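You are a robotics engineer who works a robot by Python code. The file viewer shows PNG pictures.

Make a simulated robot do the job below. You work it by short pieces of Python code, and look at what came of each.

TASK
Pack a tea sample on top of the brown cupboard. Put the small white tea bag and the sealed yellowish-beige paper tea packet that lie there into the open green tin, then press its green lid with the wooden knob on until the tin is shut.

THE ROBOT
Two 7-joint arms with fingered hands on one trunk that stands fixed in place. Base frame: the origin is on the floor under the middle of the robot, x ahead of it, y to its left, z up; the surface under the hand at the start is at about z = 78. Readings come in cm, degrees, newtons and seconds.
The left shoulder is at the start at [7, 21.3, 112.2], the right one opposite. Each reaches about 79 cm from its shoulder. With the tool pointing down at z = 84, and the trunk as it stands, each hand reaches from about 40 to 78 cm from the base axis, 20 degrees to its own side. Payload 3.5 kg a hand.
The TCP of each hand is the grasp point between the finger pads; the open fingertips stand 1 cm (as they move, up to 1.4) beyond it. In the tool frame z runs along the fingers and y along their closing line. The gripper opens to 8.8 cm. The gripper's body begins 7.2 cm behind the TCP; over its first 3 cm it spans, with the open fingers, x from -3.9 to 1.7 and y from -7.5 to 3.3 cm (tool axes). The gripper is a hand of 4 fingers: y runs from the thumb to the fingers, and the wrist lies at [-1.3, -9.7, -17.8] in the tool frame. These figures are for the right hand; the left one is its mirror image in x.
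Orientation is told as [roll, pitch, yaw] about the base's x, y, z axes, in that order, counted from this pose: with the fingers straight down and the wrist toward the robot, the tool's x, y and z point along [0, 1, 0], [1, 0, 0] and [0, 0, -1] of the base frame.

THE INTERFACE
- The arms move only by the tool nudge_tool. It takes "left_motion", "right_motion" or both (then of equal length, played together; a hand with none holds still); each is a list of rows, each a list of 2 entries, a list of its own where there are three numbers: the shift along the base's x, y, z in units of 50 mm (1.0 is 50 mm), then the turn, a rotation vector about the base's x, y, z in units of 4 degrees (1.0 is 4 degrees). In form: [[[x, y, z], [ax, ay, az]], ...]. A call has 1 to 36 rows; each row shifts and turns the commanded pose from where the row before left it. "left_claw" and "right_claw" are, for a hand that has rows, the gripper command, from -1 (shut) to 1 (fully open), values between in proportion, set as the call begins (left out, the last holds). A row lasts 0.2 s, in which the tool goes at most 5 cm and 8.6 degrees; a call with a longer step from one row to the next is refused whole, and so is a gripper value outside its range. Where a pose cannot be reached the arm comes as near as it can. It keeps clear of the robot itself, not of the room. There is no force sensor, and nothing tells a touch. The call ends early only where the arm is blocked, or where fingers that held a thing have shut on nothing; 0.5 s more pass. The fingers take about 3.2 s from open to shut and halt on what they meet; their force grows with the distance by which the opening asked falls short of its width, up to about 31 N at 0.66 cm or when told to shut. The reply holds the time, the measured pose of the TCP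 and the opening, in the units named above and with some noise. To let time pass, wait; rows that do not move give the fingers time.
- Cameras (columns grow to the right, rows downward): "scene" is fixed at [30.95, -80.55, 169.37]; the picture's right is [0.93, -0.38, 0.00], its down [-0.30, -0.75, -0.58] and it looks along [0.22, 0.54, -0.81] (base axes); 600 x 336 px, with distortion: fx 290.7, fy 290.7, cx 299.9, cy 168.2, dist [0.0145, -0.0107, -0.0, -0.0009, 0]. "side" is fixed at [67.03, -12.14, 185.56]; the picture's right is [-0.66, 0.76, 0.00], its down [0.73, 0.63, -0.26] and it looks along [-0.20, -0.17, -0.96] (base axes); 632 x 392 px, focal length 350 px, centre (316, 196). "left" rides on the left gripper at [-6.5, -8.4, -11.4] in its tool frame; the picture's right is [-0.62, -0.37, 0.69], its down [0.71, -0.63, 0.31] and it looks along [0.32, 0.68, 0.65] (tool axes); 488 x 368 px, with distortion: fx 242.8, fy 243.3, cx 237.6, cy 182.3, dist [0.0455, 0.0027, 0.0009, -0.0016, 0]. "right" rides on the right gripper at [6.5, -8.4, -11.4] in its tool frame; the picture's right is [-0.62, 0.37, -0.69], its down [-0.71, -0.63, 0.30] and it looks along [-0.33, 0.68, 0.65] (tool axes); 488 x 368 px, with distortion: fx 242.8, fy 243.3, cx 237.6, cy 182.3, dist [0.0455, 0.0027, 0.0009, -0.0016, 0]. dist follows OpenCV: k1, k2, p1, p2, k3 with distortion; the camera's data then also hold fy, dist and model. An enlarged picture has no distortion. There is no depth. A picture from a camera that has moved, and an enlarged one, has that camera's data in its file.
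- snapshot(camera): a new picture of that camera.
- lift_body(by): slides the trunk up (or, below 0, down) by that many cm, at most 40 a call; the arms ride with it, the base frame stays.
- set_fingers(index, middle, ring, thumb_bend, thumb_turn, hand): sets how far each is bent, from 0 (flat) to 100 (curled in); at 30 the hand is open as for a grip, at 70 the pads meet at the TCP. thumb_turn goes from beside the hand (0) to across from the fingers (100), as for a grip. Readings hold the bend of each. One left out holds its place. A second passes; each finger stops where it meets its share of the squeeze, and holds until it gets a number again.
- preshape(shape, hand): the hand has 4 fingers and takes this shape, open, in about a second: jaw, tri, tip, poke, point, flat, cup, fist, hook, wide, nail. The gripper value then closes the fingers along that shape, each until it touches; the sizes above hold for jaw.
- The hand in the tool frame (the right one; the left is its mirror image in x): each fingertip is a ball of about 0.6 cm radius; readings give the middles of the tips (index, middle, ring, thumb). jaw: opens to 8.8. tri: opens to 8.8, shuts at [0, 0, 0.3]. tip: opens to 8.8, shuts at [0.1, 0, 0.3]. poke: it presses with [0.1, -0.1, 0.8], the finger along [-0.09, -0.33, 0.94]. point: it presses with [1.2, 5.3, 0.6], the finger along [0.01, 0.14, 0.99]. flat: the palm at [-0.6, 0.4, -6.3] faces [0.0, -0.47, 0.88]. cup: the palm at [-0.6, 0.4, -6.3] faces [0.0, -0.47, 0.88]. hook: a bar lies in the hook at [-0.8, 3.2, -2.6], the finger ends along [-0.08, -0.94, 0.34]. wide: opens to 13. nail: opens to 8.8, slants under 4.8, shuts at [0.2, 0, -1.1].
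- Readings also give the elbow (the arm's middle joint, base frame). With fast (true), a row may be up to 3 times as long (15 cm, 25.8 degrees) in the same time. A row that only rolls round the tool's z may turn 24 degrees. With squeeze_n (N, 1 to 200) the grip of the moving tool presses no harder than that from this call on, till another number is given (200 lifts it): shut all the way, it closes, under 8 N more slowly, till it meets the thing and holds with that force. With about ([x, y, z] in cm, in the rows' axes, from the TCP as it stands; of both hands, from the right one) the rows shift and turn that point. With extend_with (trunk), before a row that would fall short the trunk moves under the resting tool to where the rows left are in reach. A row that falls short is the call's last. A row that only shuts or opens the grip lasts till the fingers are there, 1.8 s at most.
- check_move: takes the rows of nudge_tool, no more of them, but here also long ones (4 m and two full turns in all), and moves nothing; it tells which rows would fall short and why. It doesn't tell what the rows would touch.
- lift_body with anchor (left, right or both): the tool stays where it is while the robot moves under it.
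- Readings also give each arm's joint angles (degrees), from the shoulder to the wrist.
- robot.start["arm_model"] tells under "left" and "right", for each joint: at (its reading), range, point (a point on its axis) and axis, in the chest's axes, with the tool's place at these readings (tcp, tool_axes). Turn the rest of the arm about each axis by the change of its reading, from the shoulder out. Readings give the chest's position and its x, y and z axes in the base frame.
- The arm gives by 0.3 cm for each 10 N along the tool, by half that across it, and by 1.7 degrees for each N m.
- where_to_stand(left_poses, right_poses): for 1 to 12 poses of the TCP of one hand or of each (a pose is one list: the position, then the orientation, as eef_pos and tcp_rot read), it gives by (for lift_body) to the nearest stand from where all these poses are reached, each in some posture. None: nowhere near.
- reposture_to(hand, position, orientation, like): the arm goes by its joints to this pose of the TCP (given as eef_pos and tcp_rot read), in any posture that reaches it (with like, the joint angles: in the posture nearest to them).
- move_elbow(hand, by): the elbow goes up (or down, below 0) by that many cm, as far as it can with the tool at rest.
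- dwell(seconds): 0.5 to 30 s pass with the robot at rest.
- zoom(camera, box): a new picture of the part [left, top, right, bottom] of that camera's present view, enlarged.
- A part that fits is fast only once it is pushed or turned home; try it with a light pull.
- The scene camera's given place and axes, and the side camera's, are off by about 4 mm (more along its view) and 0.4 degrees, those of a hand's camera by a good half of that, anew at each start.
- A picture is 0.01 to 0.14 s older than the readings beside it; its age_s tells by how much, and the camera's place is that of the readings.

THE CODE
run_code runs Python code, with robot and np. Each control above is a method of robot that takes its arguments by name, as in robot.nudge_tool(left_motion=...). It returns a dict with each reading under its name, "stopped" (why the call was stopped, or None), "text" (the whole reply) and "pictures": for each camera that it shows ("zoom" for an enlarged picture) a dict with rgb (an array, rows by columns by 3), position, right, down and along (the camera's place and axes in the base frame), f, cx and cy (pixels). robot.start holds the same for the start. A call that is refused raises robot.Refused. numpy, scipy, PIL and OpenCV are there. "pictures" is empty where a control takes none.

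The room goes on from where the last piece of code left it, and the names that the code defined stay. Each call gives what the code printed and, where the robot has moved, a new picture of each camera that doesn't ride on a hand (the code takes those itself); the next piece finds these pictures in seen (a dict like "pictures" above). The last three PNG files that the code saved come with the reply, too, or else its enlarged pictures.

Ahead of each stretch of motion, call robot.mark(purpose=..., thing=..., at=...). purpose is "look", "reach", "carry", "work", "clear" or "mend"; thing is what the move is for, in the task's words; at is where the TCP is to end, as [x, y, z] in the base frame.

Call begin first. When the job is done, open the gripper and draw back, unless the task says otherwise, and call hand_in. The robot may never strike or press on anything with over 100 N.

Request:
begin()

```text
The code runs in /workdir/runs/start0.
time: 0.0
left_eef_pos: [56.18, -2.65, 120.55]
left_tcp_rot: [0.0, 0.1, 0.0]
left_finger_gap: 8.77
left_shape: jaw
left_bend: [30.0, 30.0, 30.0, 30.0, 97.0]
left_fingertips: [[-0.48, 4.93, 0.22], [0.82, 5.01, 0.34], [2.35, 5.03, -0.08], [0.03, -4.93, 0.13]]
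left_joint angles: [152.4, -14.4, 39.0, 59.6, 47.0, -48.3, -8.1]
left_elbow: [21.89, 12.12, 136.2]
right_eef_pos: [33.82, -44.14, 116.1]
right_tcp_rot: [0.1, 0.1, 0.1]
right_finger_gap: 8.74
right_shape: jaw
right_bend: [30.0, 30.0, 30.0, 30.0, 97.0]
right_fingertips: [[0.46, 4.9, 0.2], [-0.9, 4.93, 0.27], [-2.27, 5.03, -0.02], [0.01, -4.89, 0.08]]
right_joint angles: [169.8, -3.6, -76.6, 111.4, -63.2, -35.7, -21.4]
right_elbow: [12.85, -22.03, 141.2]
trunk travel left (down, up): [-68.5, 15.5]
chest position: [0.32, -0.22, 112.03]
chest axes: [[1.0, 0.0004, -0.0023], [-0.0004, 1.0, 0.0014], [0.0023, -0.0014, 1.0]]
at 0 s; pictures: scene, side
```

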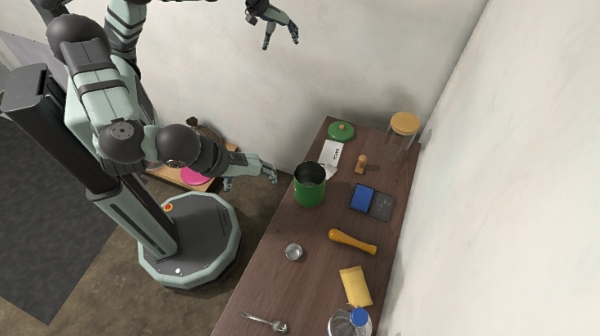

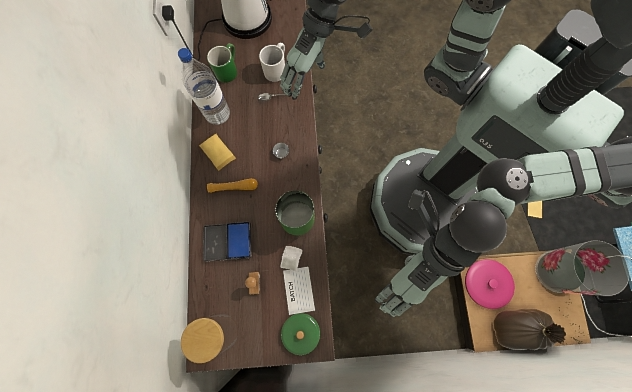

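```python
from PIL import Image
import cv2, json
print(robot.start.keys())
print(robot.start['arm_model'])
for k,v in robot.start['pictures'].items():
    print(k,{a:b for a,b in v.items() if a!='rgb'})
def sv(p,name,s=1):
    im=Image.fromarray(np.asarray(p['rgb']).astype(np.uint8))
    if s!=1: im=im.resize((int(im.width*s),int(im.height*s)),Image.LANCZOS)
    im.save(name)
z1=robot.zoom(camera='side',box=[170,110,350,380])['pictures']['zoom']
z2=robot.zoom(camera='scene',box=[250,100,430,336])['pictures']['zoom']
sv(z1,'a.png');sv(z2,'b.png')
for v in (z1,z2): print(v['rgb'].shape,{a:b for a,b in v.items() if a!='rgb'})
```

```text
dict_keys(['stopped', 'text', 'time', 'left_eef_pos', 'left_tcp_rot', 'left_finger_gap', 'left_shape', 'left_bend', 'left_fingertips', 'left_joint angles', 'left_elbow', 'right_eef_pos', 'right_tcp_rot', 'right_finger_gap', 'right_shape', 'right_bend', 'right_fingertips', 'right_joint angles', 'right_elbow', 'trunk travel left (down, up)', 'chest position', 'chest axes', 'pictures', 'arm_model'])
{'left': {'at': [152.44, -14.38, 39.04, 59.64, 47.0, -48.31, -8.1], 'range': [[-66.0, 170.0], [-23.0, 147.0], [-147.0, 147.0], [2.0, 144.0], [-84.0, 84.0], [-115.0, 115.0], [-172.0, 172.0]], 'point': [[6.74, 14.7, 0.01], [6.74, 21.45, 0.0], [10.69, 19.26, 7.62], [21.7, 12.39, 23.95], [38.71, -1.78, 26.98], [45.87, -1.02, 26.38], [49.2, -1.02, 22.0]], 'axis': [[0.0, -1.0, 0.0014], [-0.8876, 0.0007, 0.4606], [-0.4462, 0.2471, -0.8602], [0.6479, 0.7522, -0.12], [0.0729, 0.0956, 0.9927], [0.1126, -0.9898, 0.087], [-0.6046, 0.0012, 0.7965]], 'slides': [False, False, False, False, False, False, False], 'tcp': [55.62, -2.31, 8.63], 'tool_axes': [[-0.0004, 1.0, -0.0018], [1.0, 0.0004, 0.0035], [0.0035, -0.0018, -1.0]]}, 'right': {'at': [169.79, -3.62, -76.64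, 111.45, -63.16, -35.68, -21.44], 'range': [[-66.0, 170.0], [-23.0, 147.0], [-147.0, 147.0], [2.0, 144.0], [-84.0, 84.0], [-115.0, 115.0], [-172.0, 172.0]], 'point': [[6.74, -14.38, 0.05], [6.74, -21.13, 0.06], [8.29, -20.56, 8.76], [12.59, -22.03, 29.12], [16.81, -43.44, 24.26], [23.49, -44.98, 21.96], [26.81, -44.98, 17.58]], 'axis': [[0.0, -1.0, 0.0014], [0.9846, -0.0003, -0.1751], [0.1747, 0.0645, 0.9825], [0.9554, 0.2304, -0.185], [-0.2497, 0.295, -0.9223], [-0.2905, -0.9314, -0.2192], [0.6046, -0.0011, -0.7965]], 'slides': [False, False, False, False, False, False, False], 'tcp': [33.24, -43.74, 4.21], 'tool_axes': [[-0.0006, 1.0, -0.0019], [1.0, 0.0006, 0.0035], [0.0035, -0.0019, -1.0]]}}
scene {'position': array([ 30.95, -80.55, 169.37]), 'right': array([ 0.9268, -0.3754,  0.    ]), 'down': array([-0.3047, -0.7522, -0.5843]), 'along': array([ 0.2194,  0.5416, -0.8115]), 'f': 290.7, 'cx': 299.9, 'cy': 168.2, 'fy': 290.7, 'dist': array([ 0.0145, -0.0107, -0.    , -0.0009,  0.    ]), 'model': 'radial', 'age_s': 0.103}
right {'position': array([ 25.54, -37.47, 127.48]), 'right': array([ 0.3688, -0.6214,  0.6913]), 'down': array([-0.6302, -0.7138, -0.3054]), 'along': array([ 0.6833, -0.323 , -0.6548]), 'f': 242.8, 'cx': 237.6, 'cy': 182.3, 'fy': 243.3, 'dist': array([ 0.0455,  0.0027,  0.0009, -0.0016,  0.    ]), 'model': 'radial', 'age_s': 0.038}
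left {'position': array([ 47.86,  -9.14, 131.85]), 'right': array([-0.3699, -0.6206, -0.6914]), 'down': array([-0.632 ,  0.7136, -0.3023]), 'along': array([ 0.681 ,  0.3252, -0.6562]), 'f': 242.8, 'cx': 237.6, 'cy': 182.3, 'fy': 243.3, 'dist': array([ 0.0455,  0.0027,  0.0009, -0.0016,  0.    ]), 'model': 'radial', 'age_s': 0.039}
side {'position': array([ 67.03, -12.14, 185.56]), 'right': array([-0.6551,  0.7556,  0.    ]), 'down': array([ 0.7291,  0.6322, -0.2622]), 'along': array([-0.1981, -0.1717, -0.965 ]), 'f': 350.1, 'cx': 316.0, 'cy': 196.0, 'age_s': 0.078}
(392, 632, 3) {'position': array([ 67.03, -12.14, 185.56]), 'right': array([-0.6551,  0.7556,  0.    ]), 'down': array([ 0.7291,  0.6322, -0.2622]), 'along': array([-0.1981, -0.1717, -0.965 ]), 'f': 508.3, 'cx': 397.3, 'cy': 124.9, 'age_s': 0.078}
(332, 600, 3) {'position': array([ 30.95, -80.55, 169.37]), 'right': array([ 0.9268, -0.3754,  0.    ]), 'down': array([-0.3047, -0.7522, -0.5843]), 'along': array([ 0.2194,  0.5416, -0.8115]), 'f': 410.0, 'cx': 243.4, 'cy': 96.0, 'age_s': 0.103}
at 0 s; pictures: a.png, b.png
```

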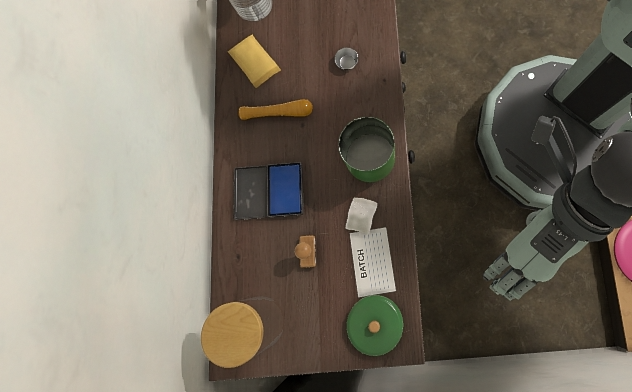

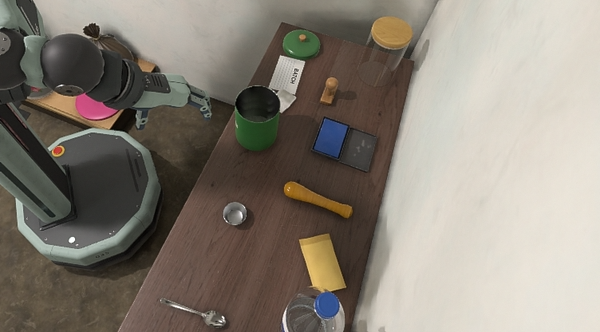

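```python
Z={}
def zm(cam,c,w,name=None,s=1.5):
    asp={'side':392/632,'scene':336/600,'left':368/488,'right':368/488}[cam]
    box=[c[0]-w/2,c[1]-w*asp/2,c[0]+w/2,c[1]+w*asp/2]
    p=robot.zoom(camera=cam,box=[int(round(b)) for b in box])['pictures']['zoom']
    if name: Z[name]=p; sv(p,name+'.png',s)
    return p
zm('side',(296,228),150,'s_tin',2);zm('scene',(315,180),105,'c_tin',2); zm('side',(296,262),70,'s_bag',2)
```

```text
at 0 s; pictures: s_tin.png, c_tin.png, s_bag.png
```

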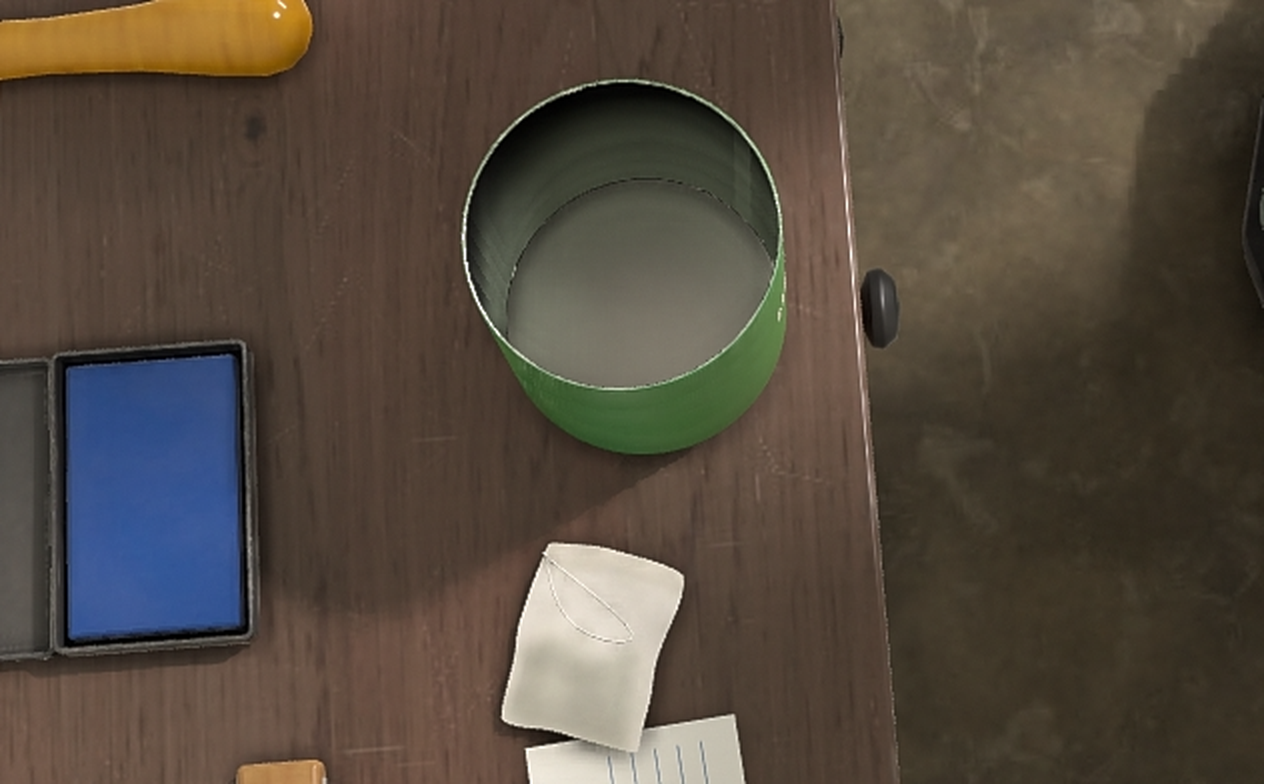

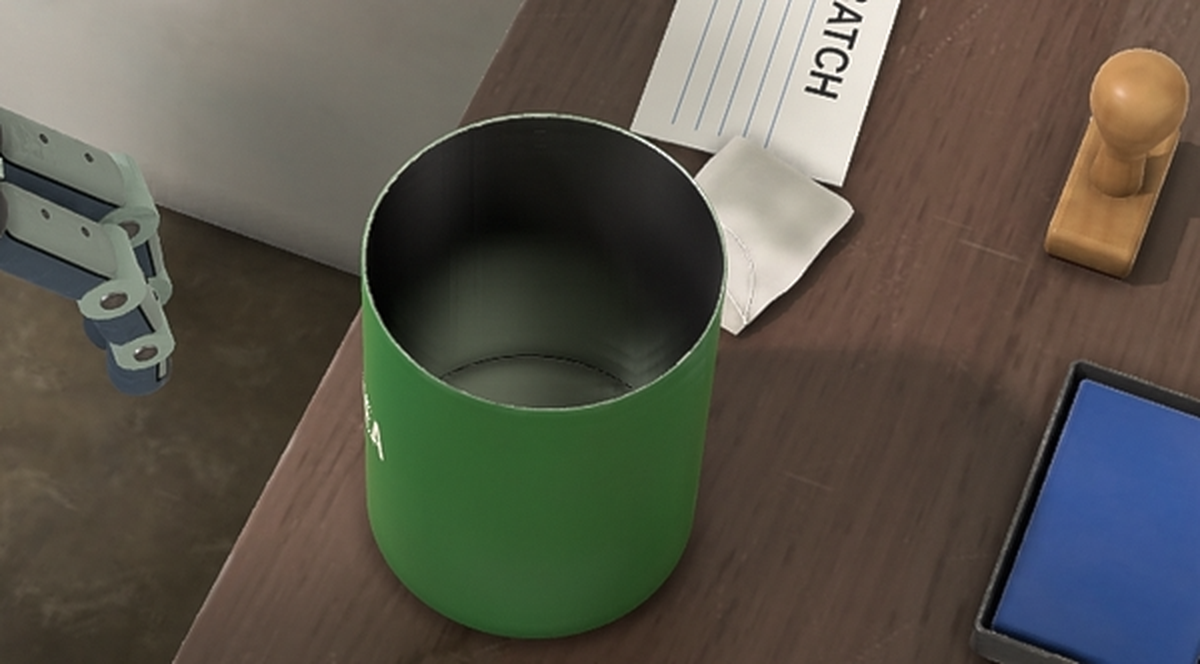

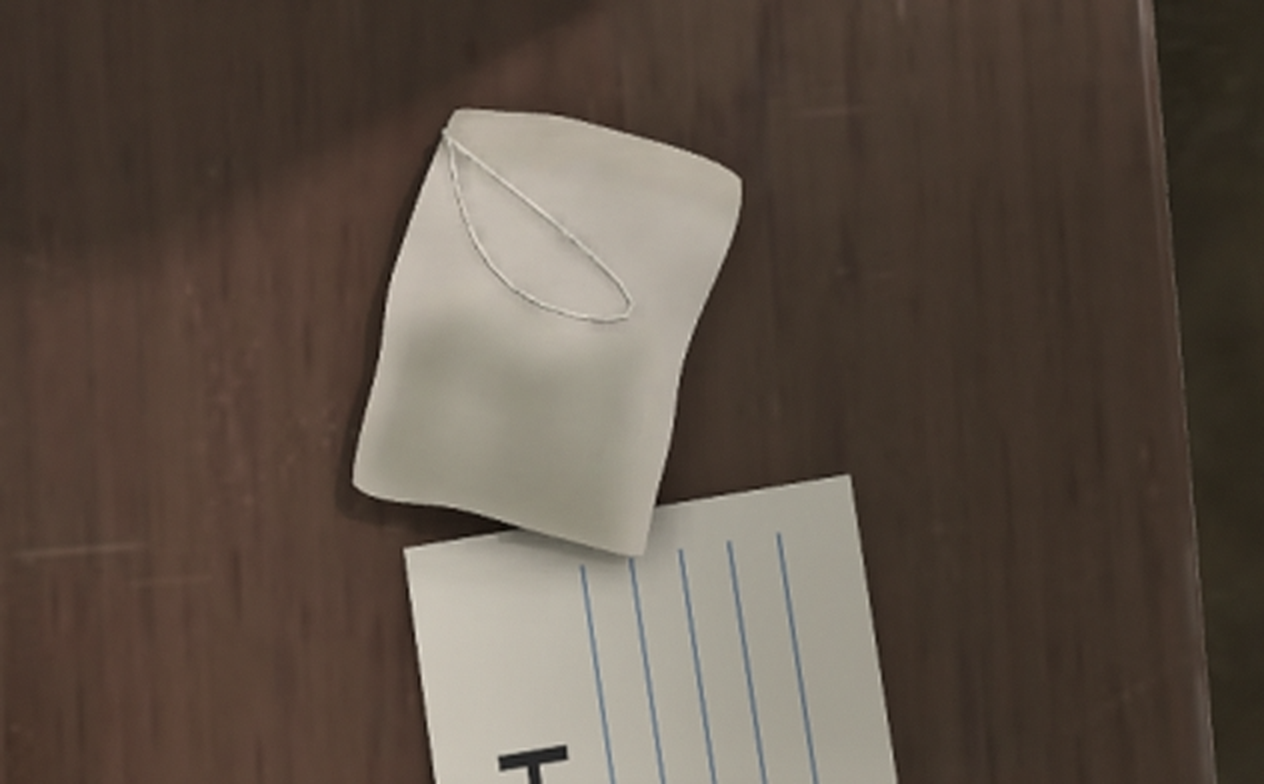

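```python
zm('side',(300,332),100,'s_lid',2);zm('scene',(340,135),80,'c_lid',2); zm('scene',(325,167),60,'c_bag',2)
```

```text
at 0 s; pictures: s_lid.png, c_lid.png, c_bag.png
```

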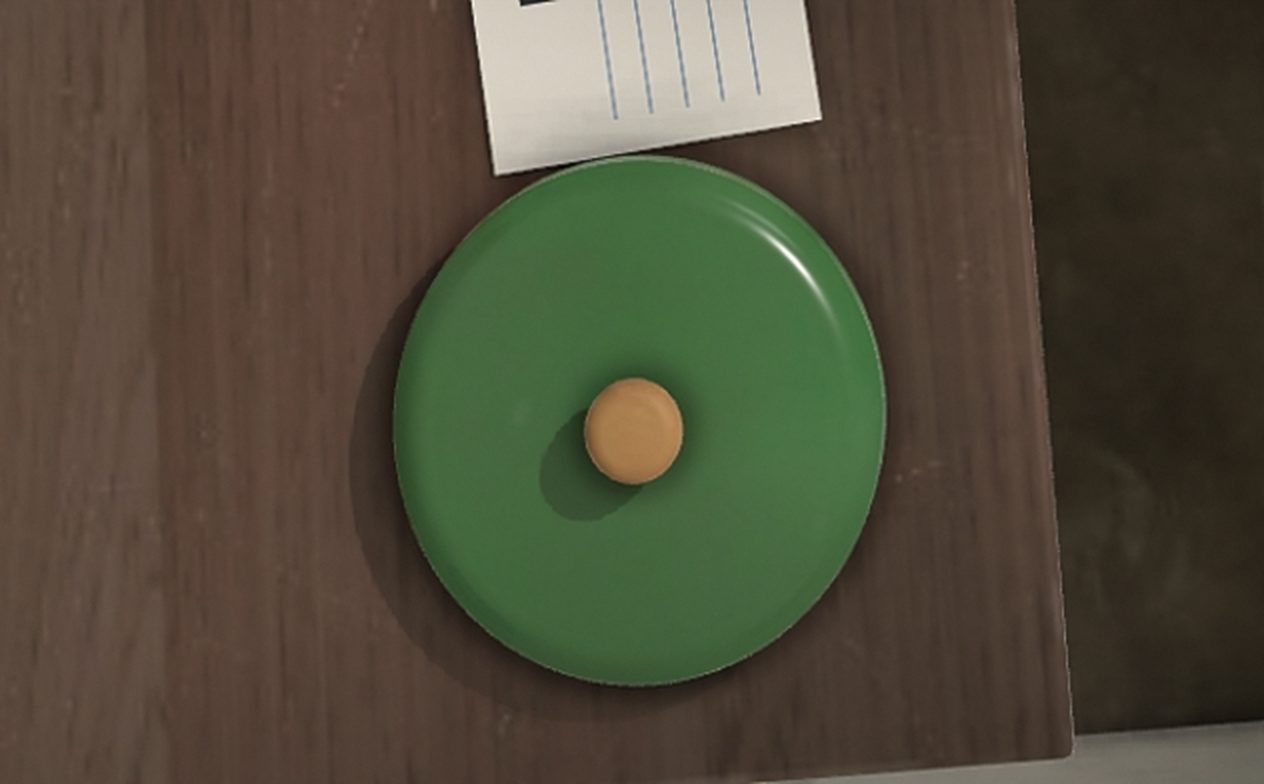

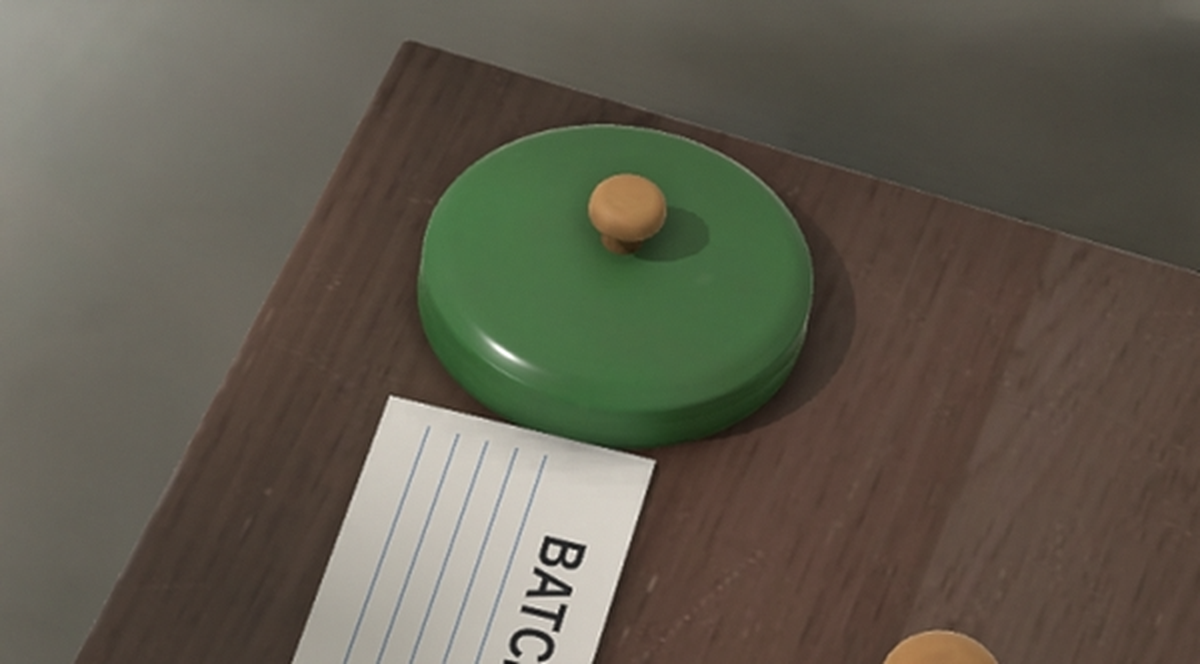

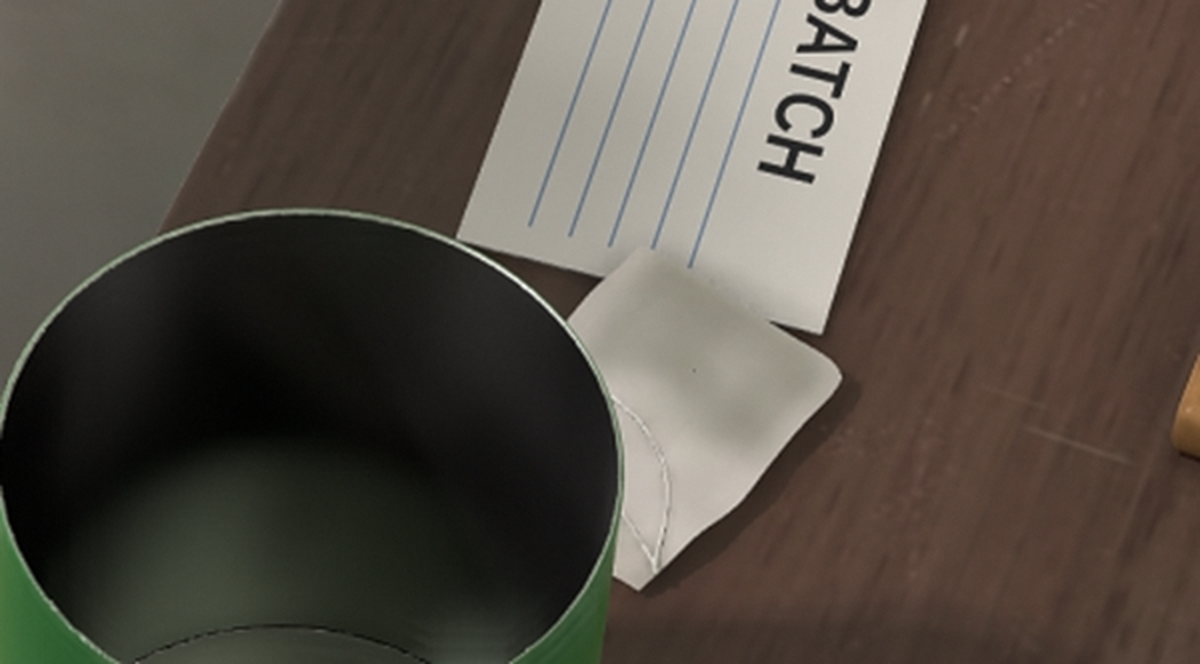

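```python
zm('side',(217,150),100,'s_pk',2);zm('scene',(354,288),100,'c_pk',2)
a=robot.start['pictures']
Image.fromarray(np.hstack([a['left']['rgb'],a['right']['rgb']])).save('hands.png')
```

```text
at 0 s; pictures: s_pk.png, c_pk.png, hands.png
```

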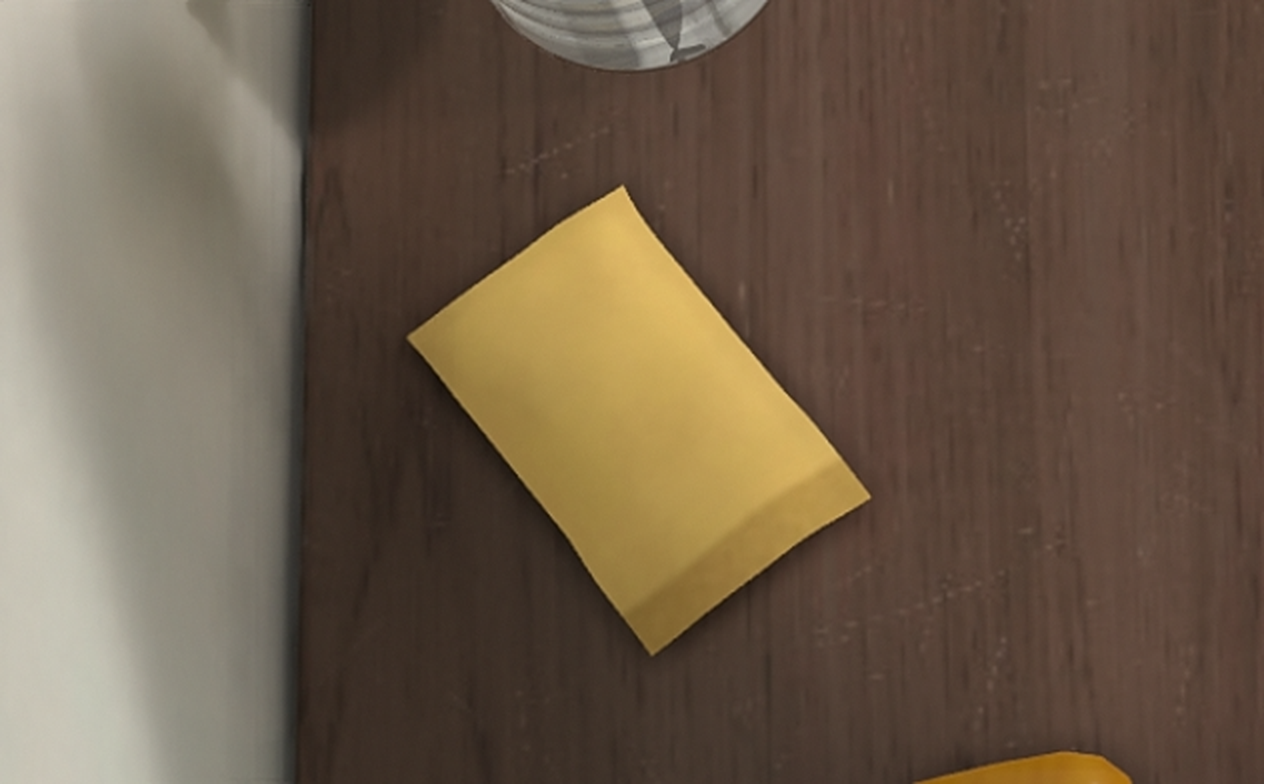

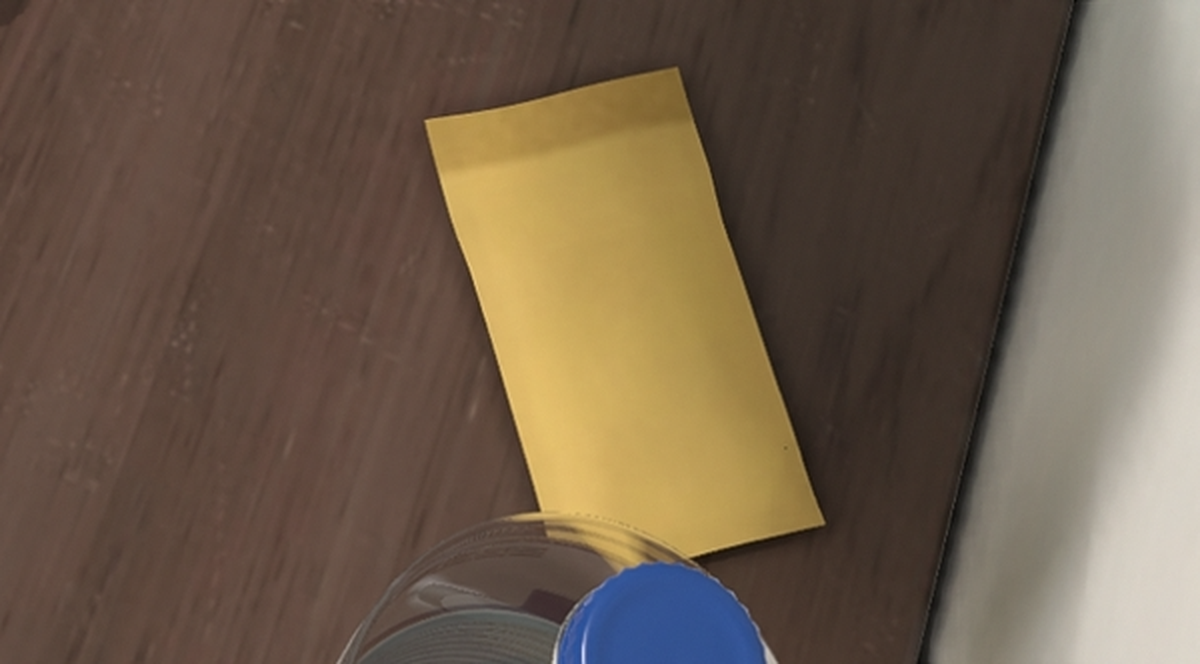

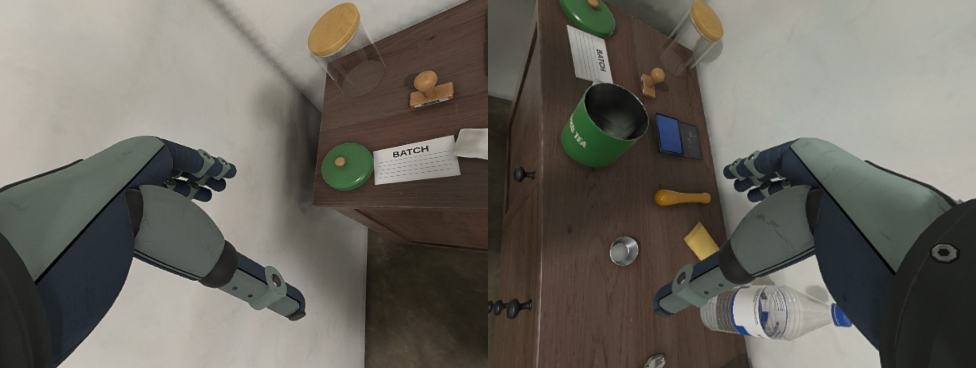

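```python
from scipy.spatial.transform import Rotation as Rot
from scipy.optimize import least_squares
np.set_printoptions(precision=2,suppress=True,linewidth=150)
def ray(p,u,v,s=2):
    u=(u+.5)/s-.5;v=(v+.5)/s-.5
    d=p['along']+p['right']*(u-p['cx'])/p['f']+p['down']*(v-p['cy'])/p.get('fy',p['f'])
    return np.array(p['position']),d/np.linalg.norm(d)
def tri(*obs):
    A=np.zeros((3,3));b=np.zeros(3);rs=[ray(Z[n],u,v) for n,u,v in obs]
    for o,d in rs:
        M=np.eye(3)-np.outer(d,d);A+=M;b+=M@o
    x=np.linalg.solve(A,b)
    return x,np.array([np.linalg.norm(np.cross(x-o,d)) for o,d in rs])
def onz(n,u,v,z,s=2):
    o,d=ray(Z[n] if isinstance(n,str) else n,u,v,s);return o+d*(z-o[2])/d[2]
print('card',tri(('s_lid',495,175),('c_lid',656,461)),tri(('s_lid',821,120),('c_lid',390,396)),tri(('s_bag',404,549),('c_bag',822,334)),tri(('s_bag',850,475),('c_bag',456,238)))
print('corner',tri(('s_lid',1072,755),('c_lid',406,39)))
print('knob',tri(('s_lid',634,431),('c_lid',627,207)))
print('bag',tri(('s_bag',354,487),('c_bag',841,376)),tri(('s_bag',457,110),('c_bag',639,589)),tri(('s_bag',641,555),('c_bag',644,247)))
print('pk',tri(('s_pk',407,338),('c_pk',825,524)),tri(('s_pk',652,655),('c_pk',678,67)),tri(('s_pk',871,496),('c_pk',425,121)))
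zm('left',(405,165),165,'l_card',2);zm('right',(105,85),210,'r_tin',2);zm('right',(190,225),140,'r_pk',2)
```

```text
card (array([ 77.49, -13.81,  76.8 ]), array([0.21, 0.21])) (array([71.61, -8.88, 76.86]), array([0.23, 0.23])) (array([ 69.23, -23.67,  76.95]), array([0.2, 0.2])) (array([ 63.34, -18.75,  77.05]), array([0.22, 0.22]))
corner (array([78.31,  4.4 , 76.31]), array([0.3, 0.3]))
knob (array([79.14, -7.81, 80.48]), array([0.22, 0.22]))
bag (array([ 69.  , -24.97,  77.3 ]), array([0.18, 0.18])) (array([ 63.12, -27.98,  77.18]), array([0.2, 0.2])) (array([ 66.69, -20.54,  77.28]), array([0.23, 0.23]))
pk (array([ 57.23, -72.32,  77.21]), array([0.05, 0.05])) (array([ 59.29, -61.14,  77.26]), array([0.08, 0.08])) (array([ 52.44, -59.9 ,  77.33]), array([0.09, 0.09]))
at 0 s; pictures: l_card.png, r_tin.png, r_pk.png
```

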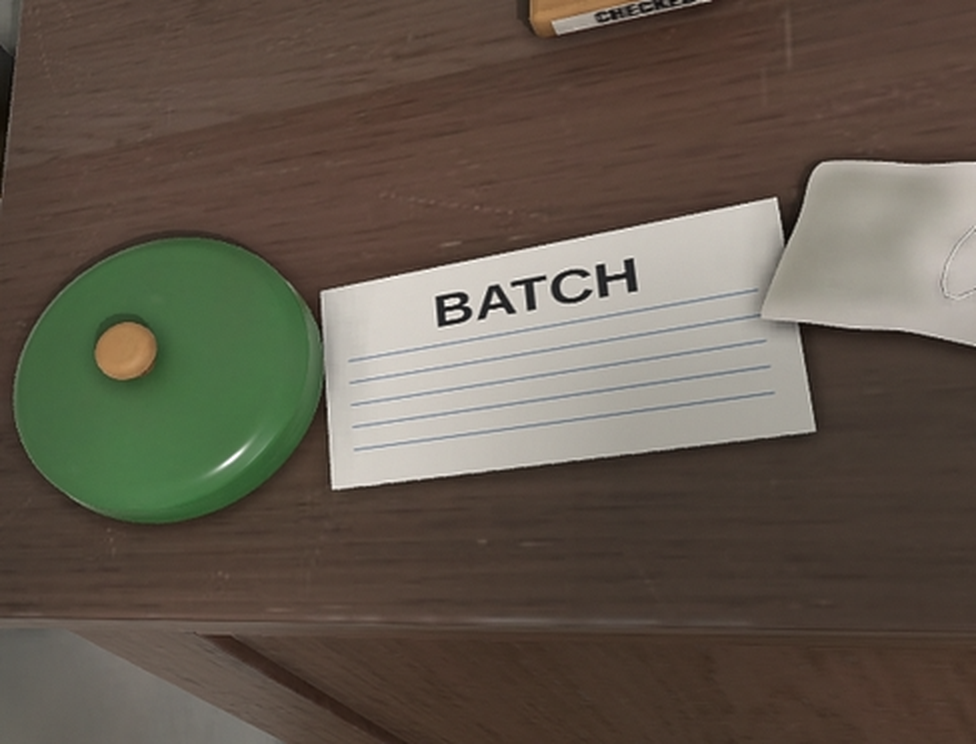

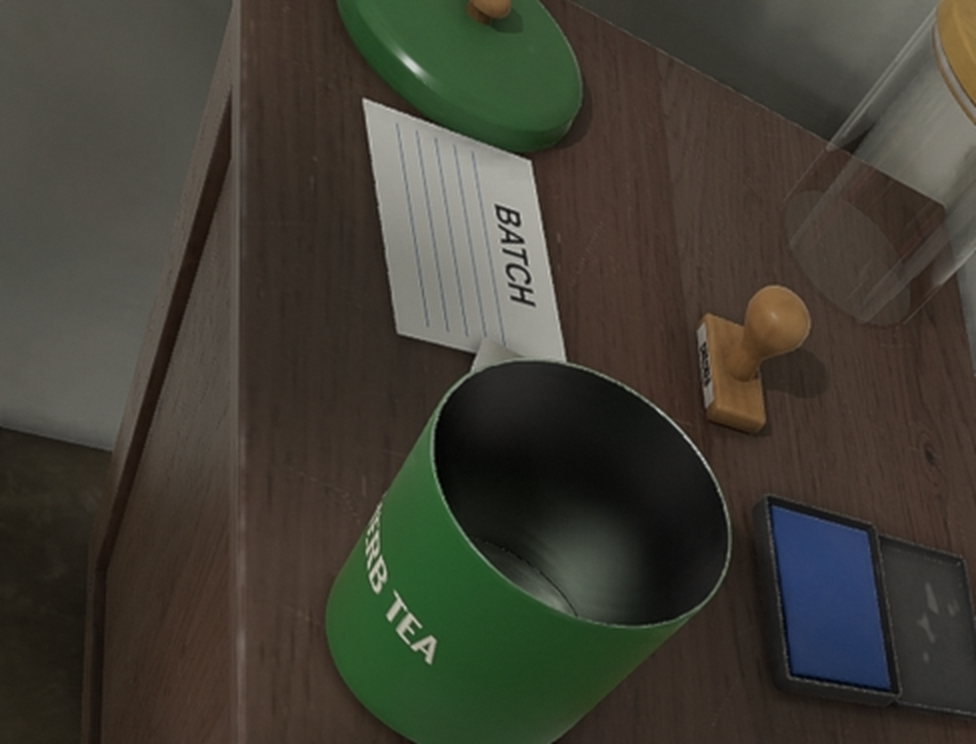

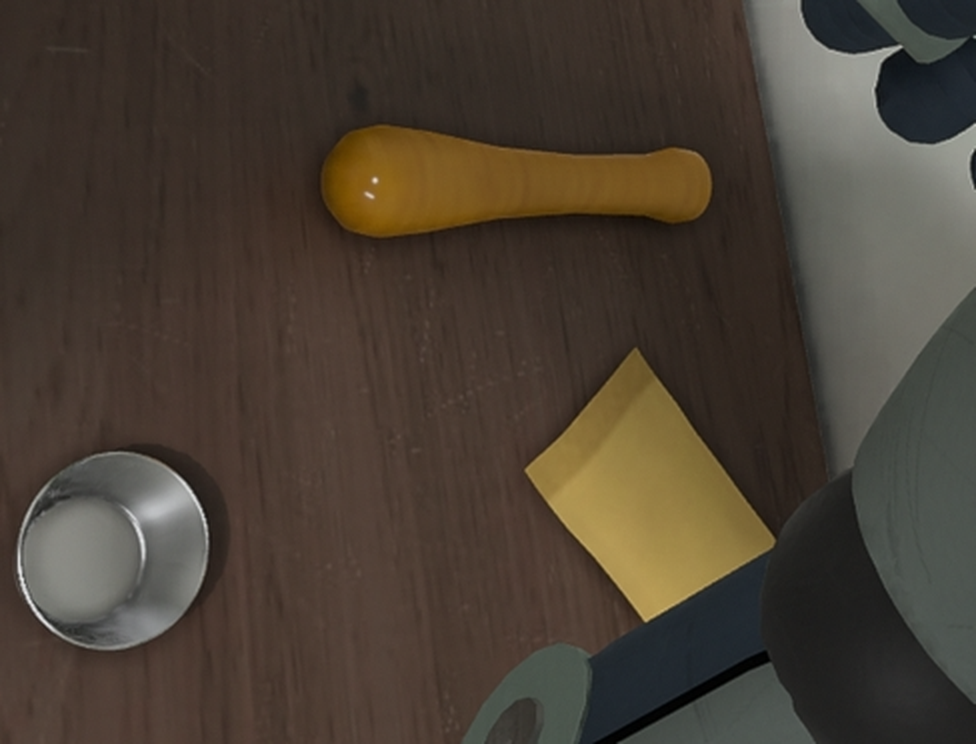

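```python
CAM={'s':0,'c':1,'l':2,'r':3}
PT={
'cardA':[('s_lid',495,175),('c_lid',656,461),('l_card',320,291),('r_tin',531,160)],
'cardB':[('s_lid',821,120),('c_lid',390,396),('l_card',332,489),('r_tin',362,98)],
'cardC':[('s_bag',404,549),('c_bag',822,334),('l_card',777,197)],
'cardD':[('s_bag',850,475),('c_bag',456,238),('l_card',816,431),('r_tin',397,334)],
'knob':[('s_lid',634,431),('c_lid',627,207),('l_card',125.5,351)],
'bag1':[('s_bag',354,487),('c_bag',841,376),('l_card',819,163)],
'bag2':[('s_bag',457,110),('c_bag',639,589)],
'bag3':[('s_bag',641,555),('c_bag',644,247),('l_card',761,317),('r_tin',485,338)],
'pk1':[('s_pk',407,338),('c_pk',825,524)],
'pk2':[('s_pk',652,655),('c_pk',678,67),('r_pk',636,348)],
'pk3':[('s_pk',871,496),('c_pk',425,121),('r_pk',525,470)],
}
RIM={'s_tin':[(625,80),(463,237),(620,388),(782,232),(510,126),(735,122),(506,342),(740,336)],
'c_tin':[(543,114),(363,260),(543,409),(726,262),(410,160),(678,161),(420,367),(680,360)],
'r_tin':[(533,360),(431,440),(730,540),(635,626),(660,412),(490,563)]}
BASE={'s_tin':[(645,454),(570,432),(742,415)],'c_tin':[(533,638),(420,597),(650,596)],'r_tin':[(326,620),(360,703)]}
FLAT=['cardA','cardB','cardC','cardD']
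CORR=np.zeros((4,6))
def cam(n,C=None):
    C=CORR if C is None else C
    p=Z[n];c=C[CAM[n[0]]]
    R=np.column_stack([p['right'],p['down'],p['along']])
    U,_,Vt=np.linalg.svd(R);R=U@Vt
    return np.array(p['position'])+R@c[:3],R@Rot.from_rotvec(np.radians(c[3:])).as_matrix(),p
def proj(n,X,C=None,s=2):
    o,R,p=cam(n,C);q=(np.atleast_2d(X)-o)@R
    u=q[:,0]/q[:,2]*p['f']+p['cx'];v=q[:,1]/q[:,2]*p.get('fy',p['f'])+p['cy']
    return (np.column_stack([u,v])+.5)*s-.5
def cray(n,u,v,C=None,s=2):
    o,R,p=cam(n,C);u=(u+.5)/s-.5;v=(v+.5)/s-.5
    d=R@np.array([(u-p['cx'])/p['f'],(v-p['cy'])/p.get('fy',p['f']),1]);return o,d/np.linalg.norm(d)
def onz(n,u,v,z,C=None,s=2):
    o,d=cray(n,u,v,C,s);return o+d*(z-o[2])/d[2]
def tri(*obs):
    A=np.zeros((3,3));b=np.zeros(3);rs=[cray(n,u,v) for n,u,v in obs]
    for o,d in rs:
        M=np.eye(3)-np.outer(d,d);A+=M;b+=M@o
    x=np.linalg.solve(A,b)
    return x,np.array([np.linalg.norm(np.cross(x-o,d)) for o,d in rs])
def BA():
    global CORR,P3,TIN,ZT
    names=list(PT)
    x0=np.concatenate([CORR.ravel(),[57,-31,91,5.5,77]]+[tri(*PT[k])[0] for k in names])
    def f(x):
        C=x[:24].reshape(4,6);tx,ty,tz,tr,zt=x[24:29];P=x[29:].reshape(-1,3)
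        r=list((C/np.array([[.3,.3,.5,.3,.3,.3]]*2+[[.17,.17,.25,.17,.17,.17]]*2)).ravel())
        for k,X in zip(names,P):
            for n,u,v in PT[k]:
                o,R,p=cam(n,C);dist=np.linalg.norm(X-o)
                r+=list((proj(n,X,C)[0]-[u,v])/2/p['f']*dist/(0.04 if n[0] in 'sc' else 0.07))
            if k in FLAT: r.append((X[2]-zt-0.03)/0.02)
        for D,z in((RIM,tz),(BASE,zt)):
            for n,L in D.items():
                for u,v in L:
                    X=onz(n,u,v,z,C);r.append((np.hypot(X[0]-tx,X[1]-ty)-tr)/0.08)
        return np.array(r)
    s=least_squares(f,x0);x=s.x
    CORR=x[:24].reshape(4,6);TIN=x[24:28];ZT=x[28];P3=dict(zip(names,x[29:].reshape(-1,3)))
    sd=np.sqrt(np.diag(np.linalg.inv(s.jac.T@s.jac)))
    print('cost',s.cost,len(s.fun),'\n',CORR,'\ntin',TIN,'zt',ZT,sd[24:29])
    for k in names: print(k,P3[k],tri(*PT[k])[1])
BA()
print('bag4',onz('s_bag',741,180,77.6),'pk4',onz('s_pk',623,185,77.6))
Z['s0']=robot.start['pictures']['side'];Z['c0']=z2
for nm,uv in dict(wall1=(190,130),wall2=(186,372),edge1=(312,60),edge2=(335,360),bottle=(218,114),cup=(280,151),pest1=(207,188),pest2=(257,184),stamp=(254,283),jar=(218,334),mugw=(274,72),mugg=(227,72)).items():
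    print(nm,onz('s0',*uv,ZT,s=1))
print('bottletop',tri(('s0',369,107),('c0',654,606)),'jartop',tri(('s0',404,680),('c0',784,62)),'stamp',tri(('s0',503,565),('c0',663,166)))
```

```text
cost 11.179886991727962 128 
 [[-0.17  0.09  0.62  0.08 -0.31  0.2 ]
 [ 0.06 -0.15  0.07  0.19  0.12 -0.31]
 [-0.03  0.14  0.18 -0.17 -0.07  0.04]
 [ 0.16  0.1  -0.17 -0.15  0.03  0.12]] 
tin [ 54.71 -31.4   91.72   5.2 ] zt 78.45390233609486 [0.18 0.14 0.26 0.03 0.34]
cardA [ 77.46 -14.45  78.49] [0.01 0.02 0.   0.02]
cardB [71.67 -9.6  78.48] [0.01 0.02 0.02 0.02]
cardC [ 69.36 -24.13  78.48] [0.02 0.01 0.02]
cardD [ 63.57 -19.27  78.48] [0.   0.02 0.01 0.01]
knob [79.04 -8.56 82.16] [0.01 0.01 0.  ]
bag1 [ 69.15 -25.39  78.8 ] [0.01 0.02 0.02]
bag2 [ 63.37 -28.35  78.58] [0.02 0.02]
bag3 [ 66.87 -21.04  78.76] [0.02 0.02 0.02 0.02]
pk1 [ 57.58 -72.11  78.52] [0.01 0.01]
pk2 [ 59.61 -61.07  78.57] [0.01 0.   0.01]
pk3 [ 52.86 -59.85  78.56] [0.01 0.03 0.03]
bag4 [ 61.03 -24.01  77.6 ] pk4 [ 50.71 -71.43  77.6 ]
wall1 [ 55.63 -78.53  78.45]
wall2 [107.41 -26.05  78.45]
edge1 [  8.77 -65.38  78.45]
edge2 [77.99  3.27 78.45]
bottle [ 45.36 -75.63  78.45]
cup [ 41.63 -50.7   78.45]
pest1 [ 66.1  -59.8   78.45]
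pest2 [ 54.76 -48.65  78.45]
stamp [ 77.62 -28.28  78.45]
jar [ 94.59 -26.33  78.45]
mugw [ 21.08 -72.28  78.45]
mugg [ 31.78 -84.78  78.45]
bottletop (array([ 45.2 , -75.65, 109.51]), array([0.03, 0.03])) jartop (array([ 93.49, -26.03,  95.84]), array([0.05, 0.05])) stamp (array([ 77.34, -28.06,  84.64]), array([0.02, 0.02]))
at 0 s; pictures: none, as the robot has not moved
```

```python
R0=np.array([[0,1,0],[1,0,0],[0,0,-1.]]).T
def Rof(rpy): return Rot.from_euler('xyz',rpy,degrees=True).as_matrix()@R0
def rpyof(R): return Rot.from_matrix(R@R0.T).as_euler('xyz',degrees=True)
AM=robot.start['arm_model']; S=robot.start
CH=np.array(S['chest position']);CA=np.array(S['chest axes']).T
def fk(h,q,dz=0):
    m=AM[h];R=np.eye(3);t=np.zeros(3);pts=[]
    for i in range(7):
        p=np.array(m['point'][i]);a=np.array(m['axis'][i]);a=a/np.linalg.norm(a)
        pts.append(R@p+t)
        Ri=cv2.Rodrigues(a*np.radians(q[i]-m['at'][i]))[0]
        t=R@(p-Ri@p)+t;R=R@Ri
    o=CH+[0,0,dz]
    return CA@(R@np.array(m['tcp'])+t)+o,CA@R@np.array(m['tool_axes']).T,np.array(pts)@CA.T+o
def ik(h,pos,R,q0,dz=0,w=0.002):
    lo,hi=np.array(AM[h]['range']).T
    q0=np.clip(q0,lo+1.1,hi-1.1)
    def f(q):
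        p,Rr,_=fk(h,q,dz)
        return np.concatenate([p-pos,np.degrees(Rot.from_matrix(Rr@R.T).as_rotvec())*.3,(q-q0)*w])
    s=least_squares(f,q0,bounds=(lo+1,hi-1),max_nfev=60)
    return s.x,np.linalg.norm(s.fun[:6])
print(fk('right',S['right_joint angles'])[0])
for h in('right','left'):
  for rpy in ([0,0,0],[0,0,10],[0,-5,10],[0,-10,10],[0,-15,10],[0,-20,10],[0,-20,-22],[0,-30,-22],[20,0,-20],[-20,0,40],[30,0,-30],[-30,0,50]):
    r=robot.where_to_stand(**{h+'_poses':[[79,-8.6,82]+rpy]})
    print(h,rpy,r['text'][:200].replace('\n',' | '))
for h in('right','left'):
    print(h,robot.where_to_stand(**{h+'_poses':[[65,-24.7,79.4,0,0,-62],[54.7,-31.4,94,0,0,-62]]})['text'])
# lid outline
for uv in [(394,425),(886,410),(640,155),(636,686)]: print(onz('s_lid',*uv,79.6))
print('flap',[tri(('s_pk',*a),('c_pk',*b)) for a,b in [((735,536),(565,141)),((735,536),(550,146)),((735,536),(580,137))]])
print('string',tri(('s_bag',450,138),('c_bag',655,562)))
zm('scene',(341,130),40,'c_knob',2);zm('left',(348,165),70,'l_knob',2);zm('right',(100,28),72,'r_knob',2)
```

```text
[ 33.61 -43.94 116.12]
right [0, 0, 0] by: None
right [0, 0, 10] by: None
right [0, -5, 10] by: None
right [0, -10, 10] by: None
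right [0, -15, 10] by: None
right [0, -20, 10] by: None
right [0, -20, -22] by: None
right [0, -30, -22] by: None
right [20, 0, -20] by: None
right [-20, 0, 40] by: None
right [30, 0, -30] by: None
right [-30, 0, 50] by: None
left [0, 0, 0] by: None
left [0, 0, 10] by: None
left [0, -5, 10] by: None
left [0, -10, 10] by: None
left [0, -15, 10] by: None
left [0, -20, 10] by: None
left [0, -20, -22] by: None
left [0, -30, -22] by: None
left [20, 0, -20] by: None
left [-20, 0, 40] by: None
left [30, 0, -30] by: None
left [-30, 0, 50] by: None
right by: -10.0
left by: None
[ 82.75 -12.6   79.6 ]
[75.34 -4.51 79.6 ]
[ 74.88 -12.24  79.6 ]
[83.24 -4.97 79.6 ]
flap [(array([ 55.94, -61.68,  78.69]), array([0., 0.])), (array([ 55.76, -61.69,  78.45]), array([0.19, 0.19])), (array([ 56.12, -61.69,  78.89]), array([0.19, 0.19]))]
string (array([ 63.81, -28.08,  78.89]), array([0.02, 0.02]))
at 0 s; pictures: scene, side, c_knob.png, l_knob.png, r_knob.png
```

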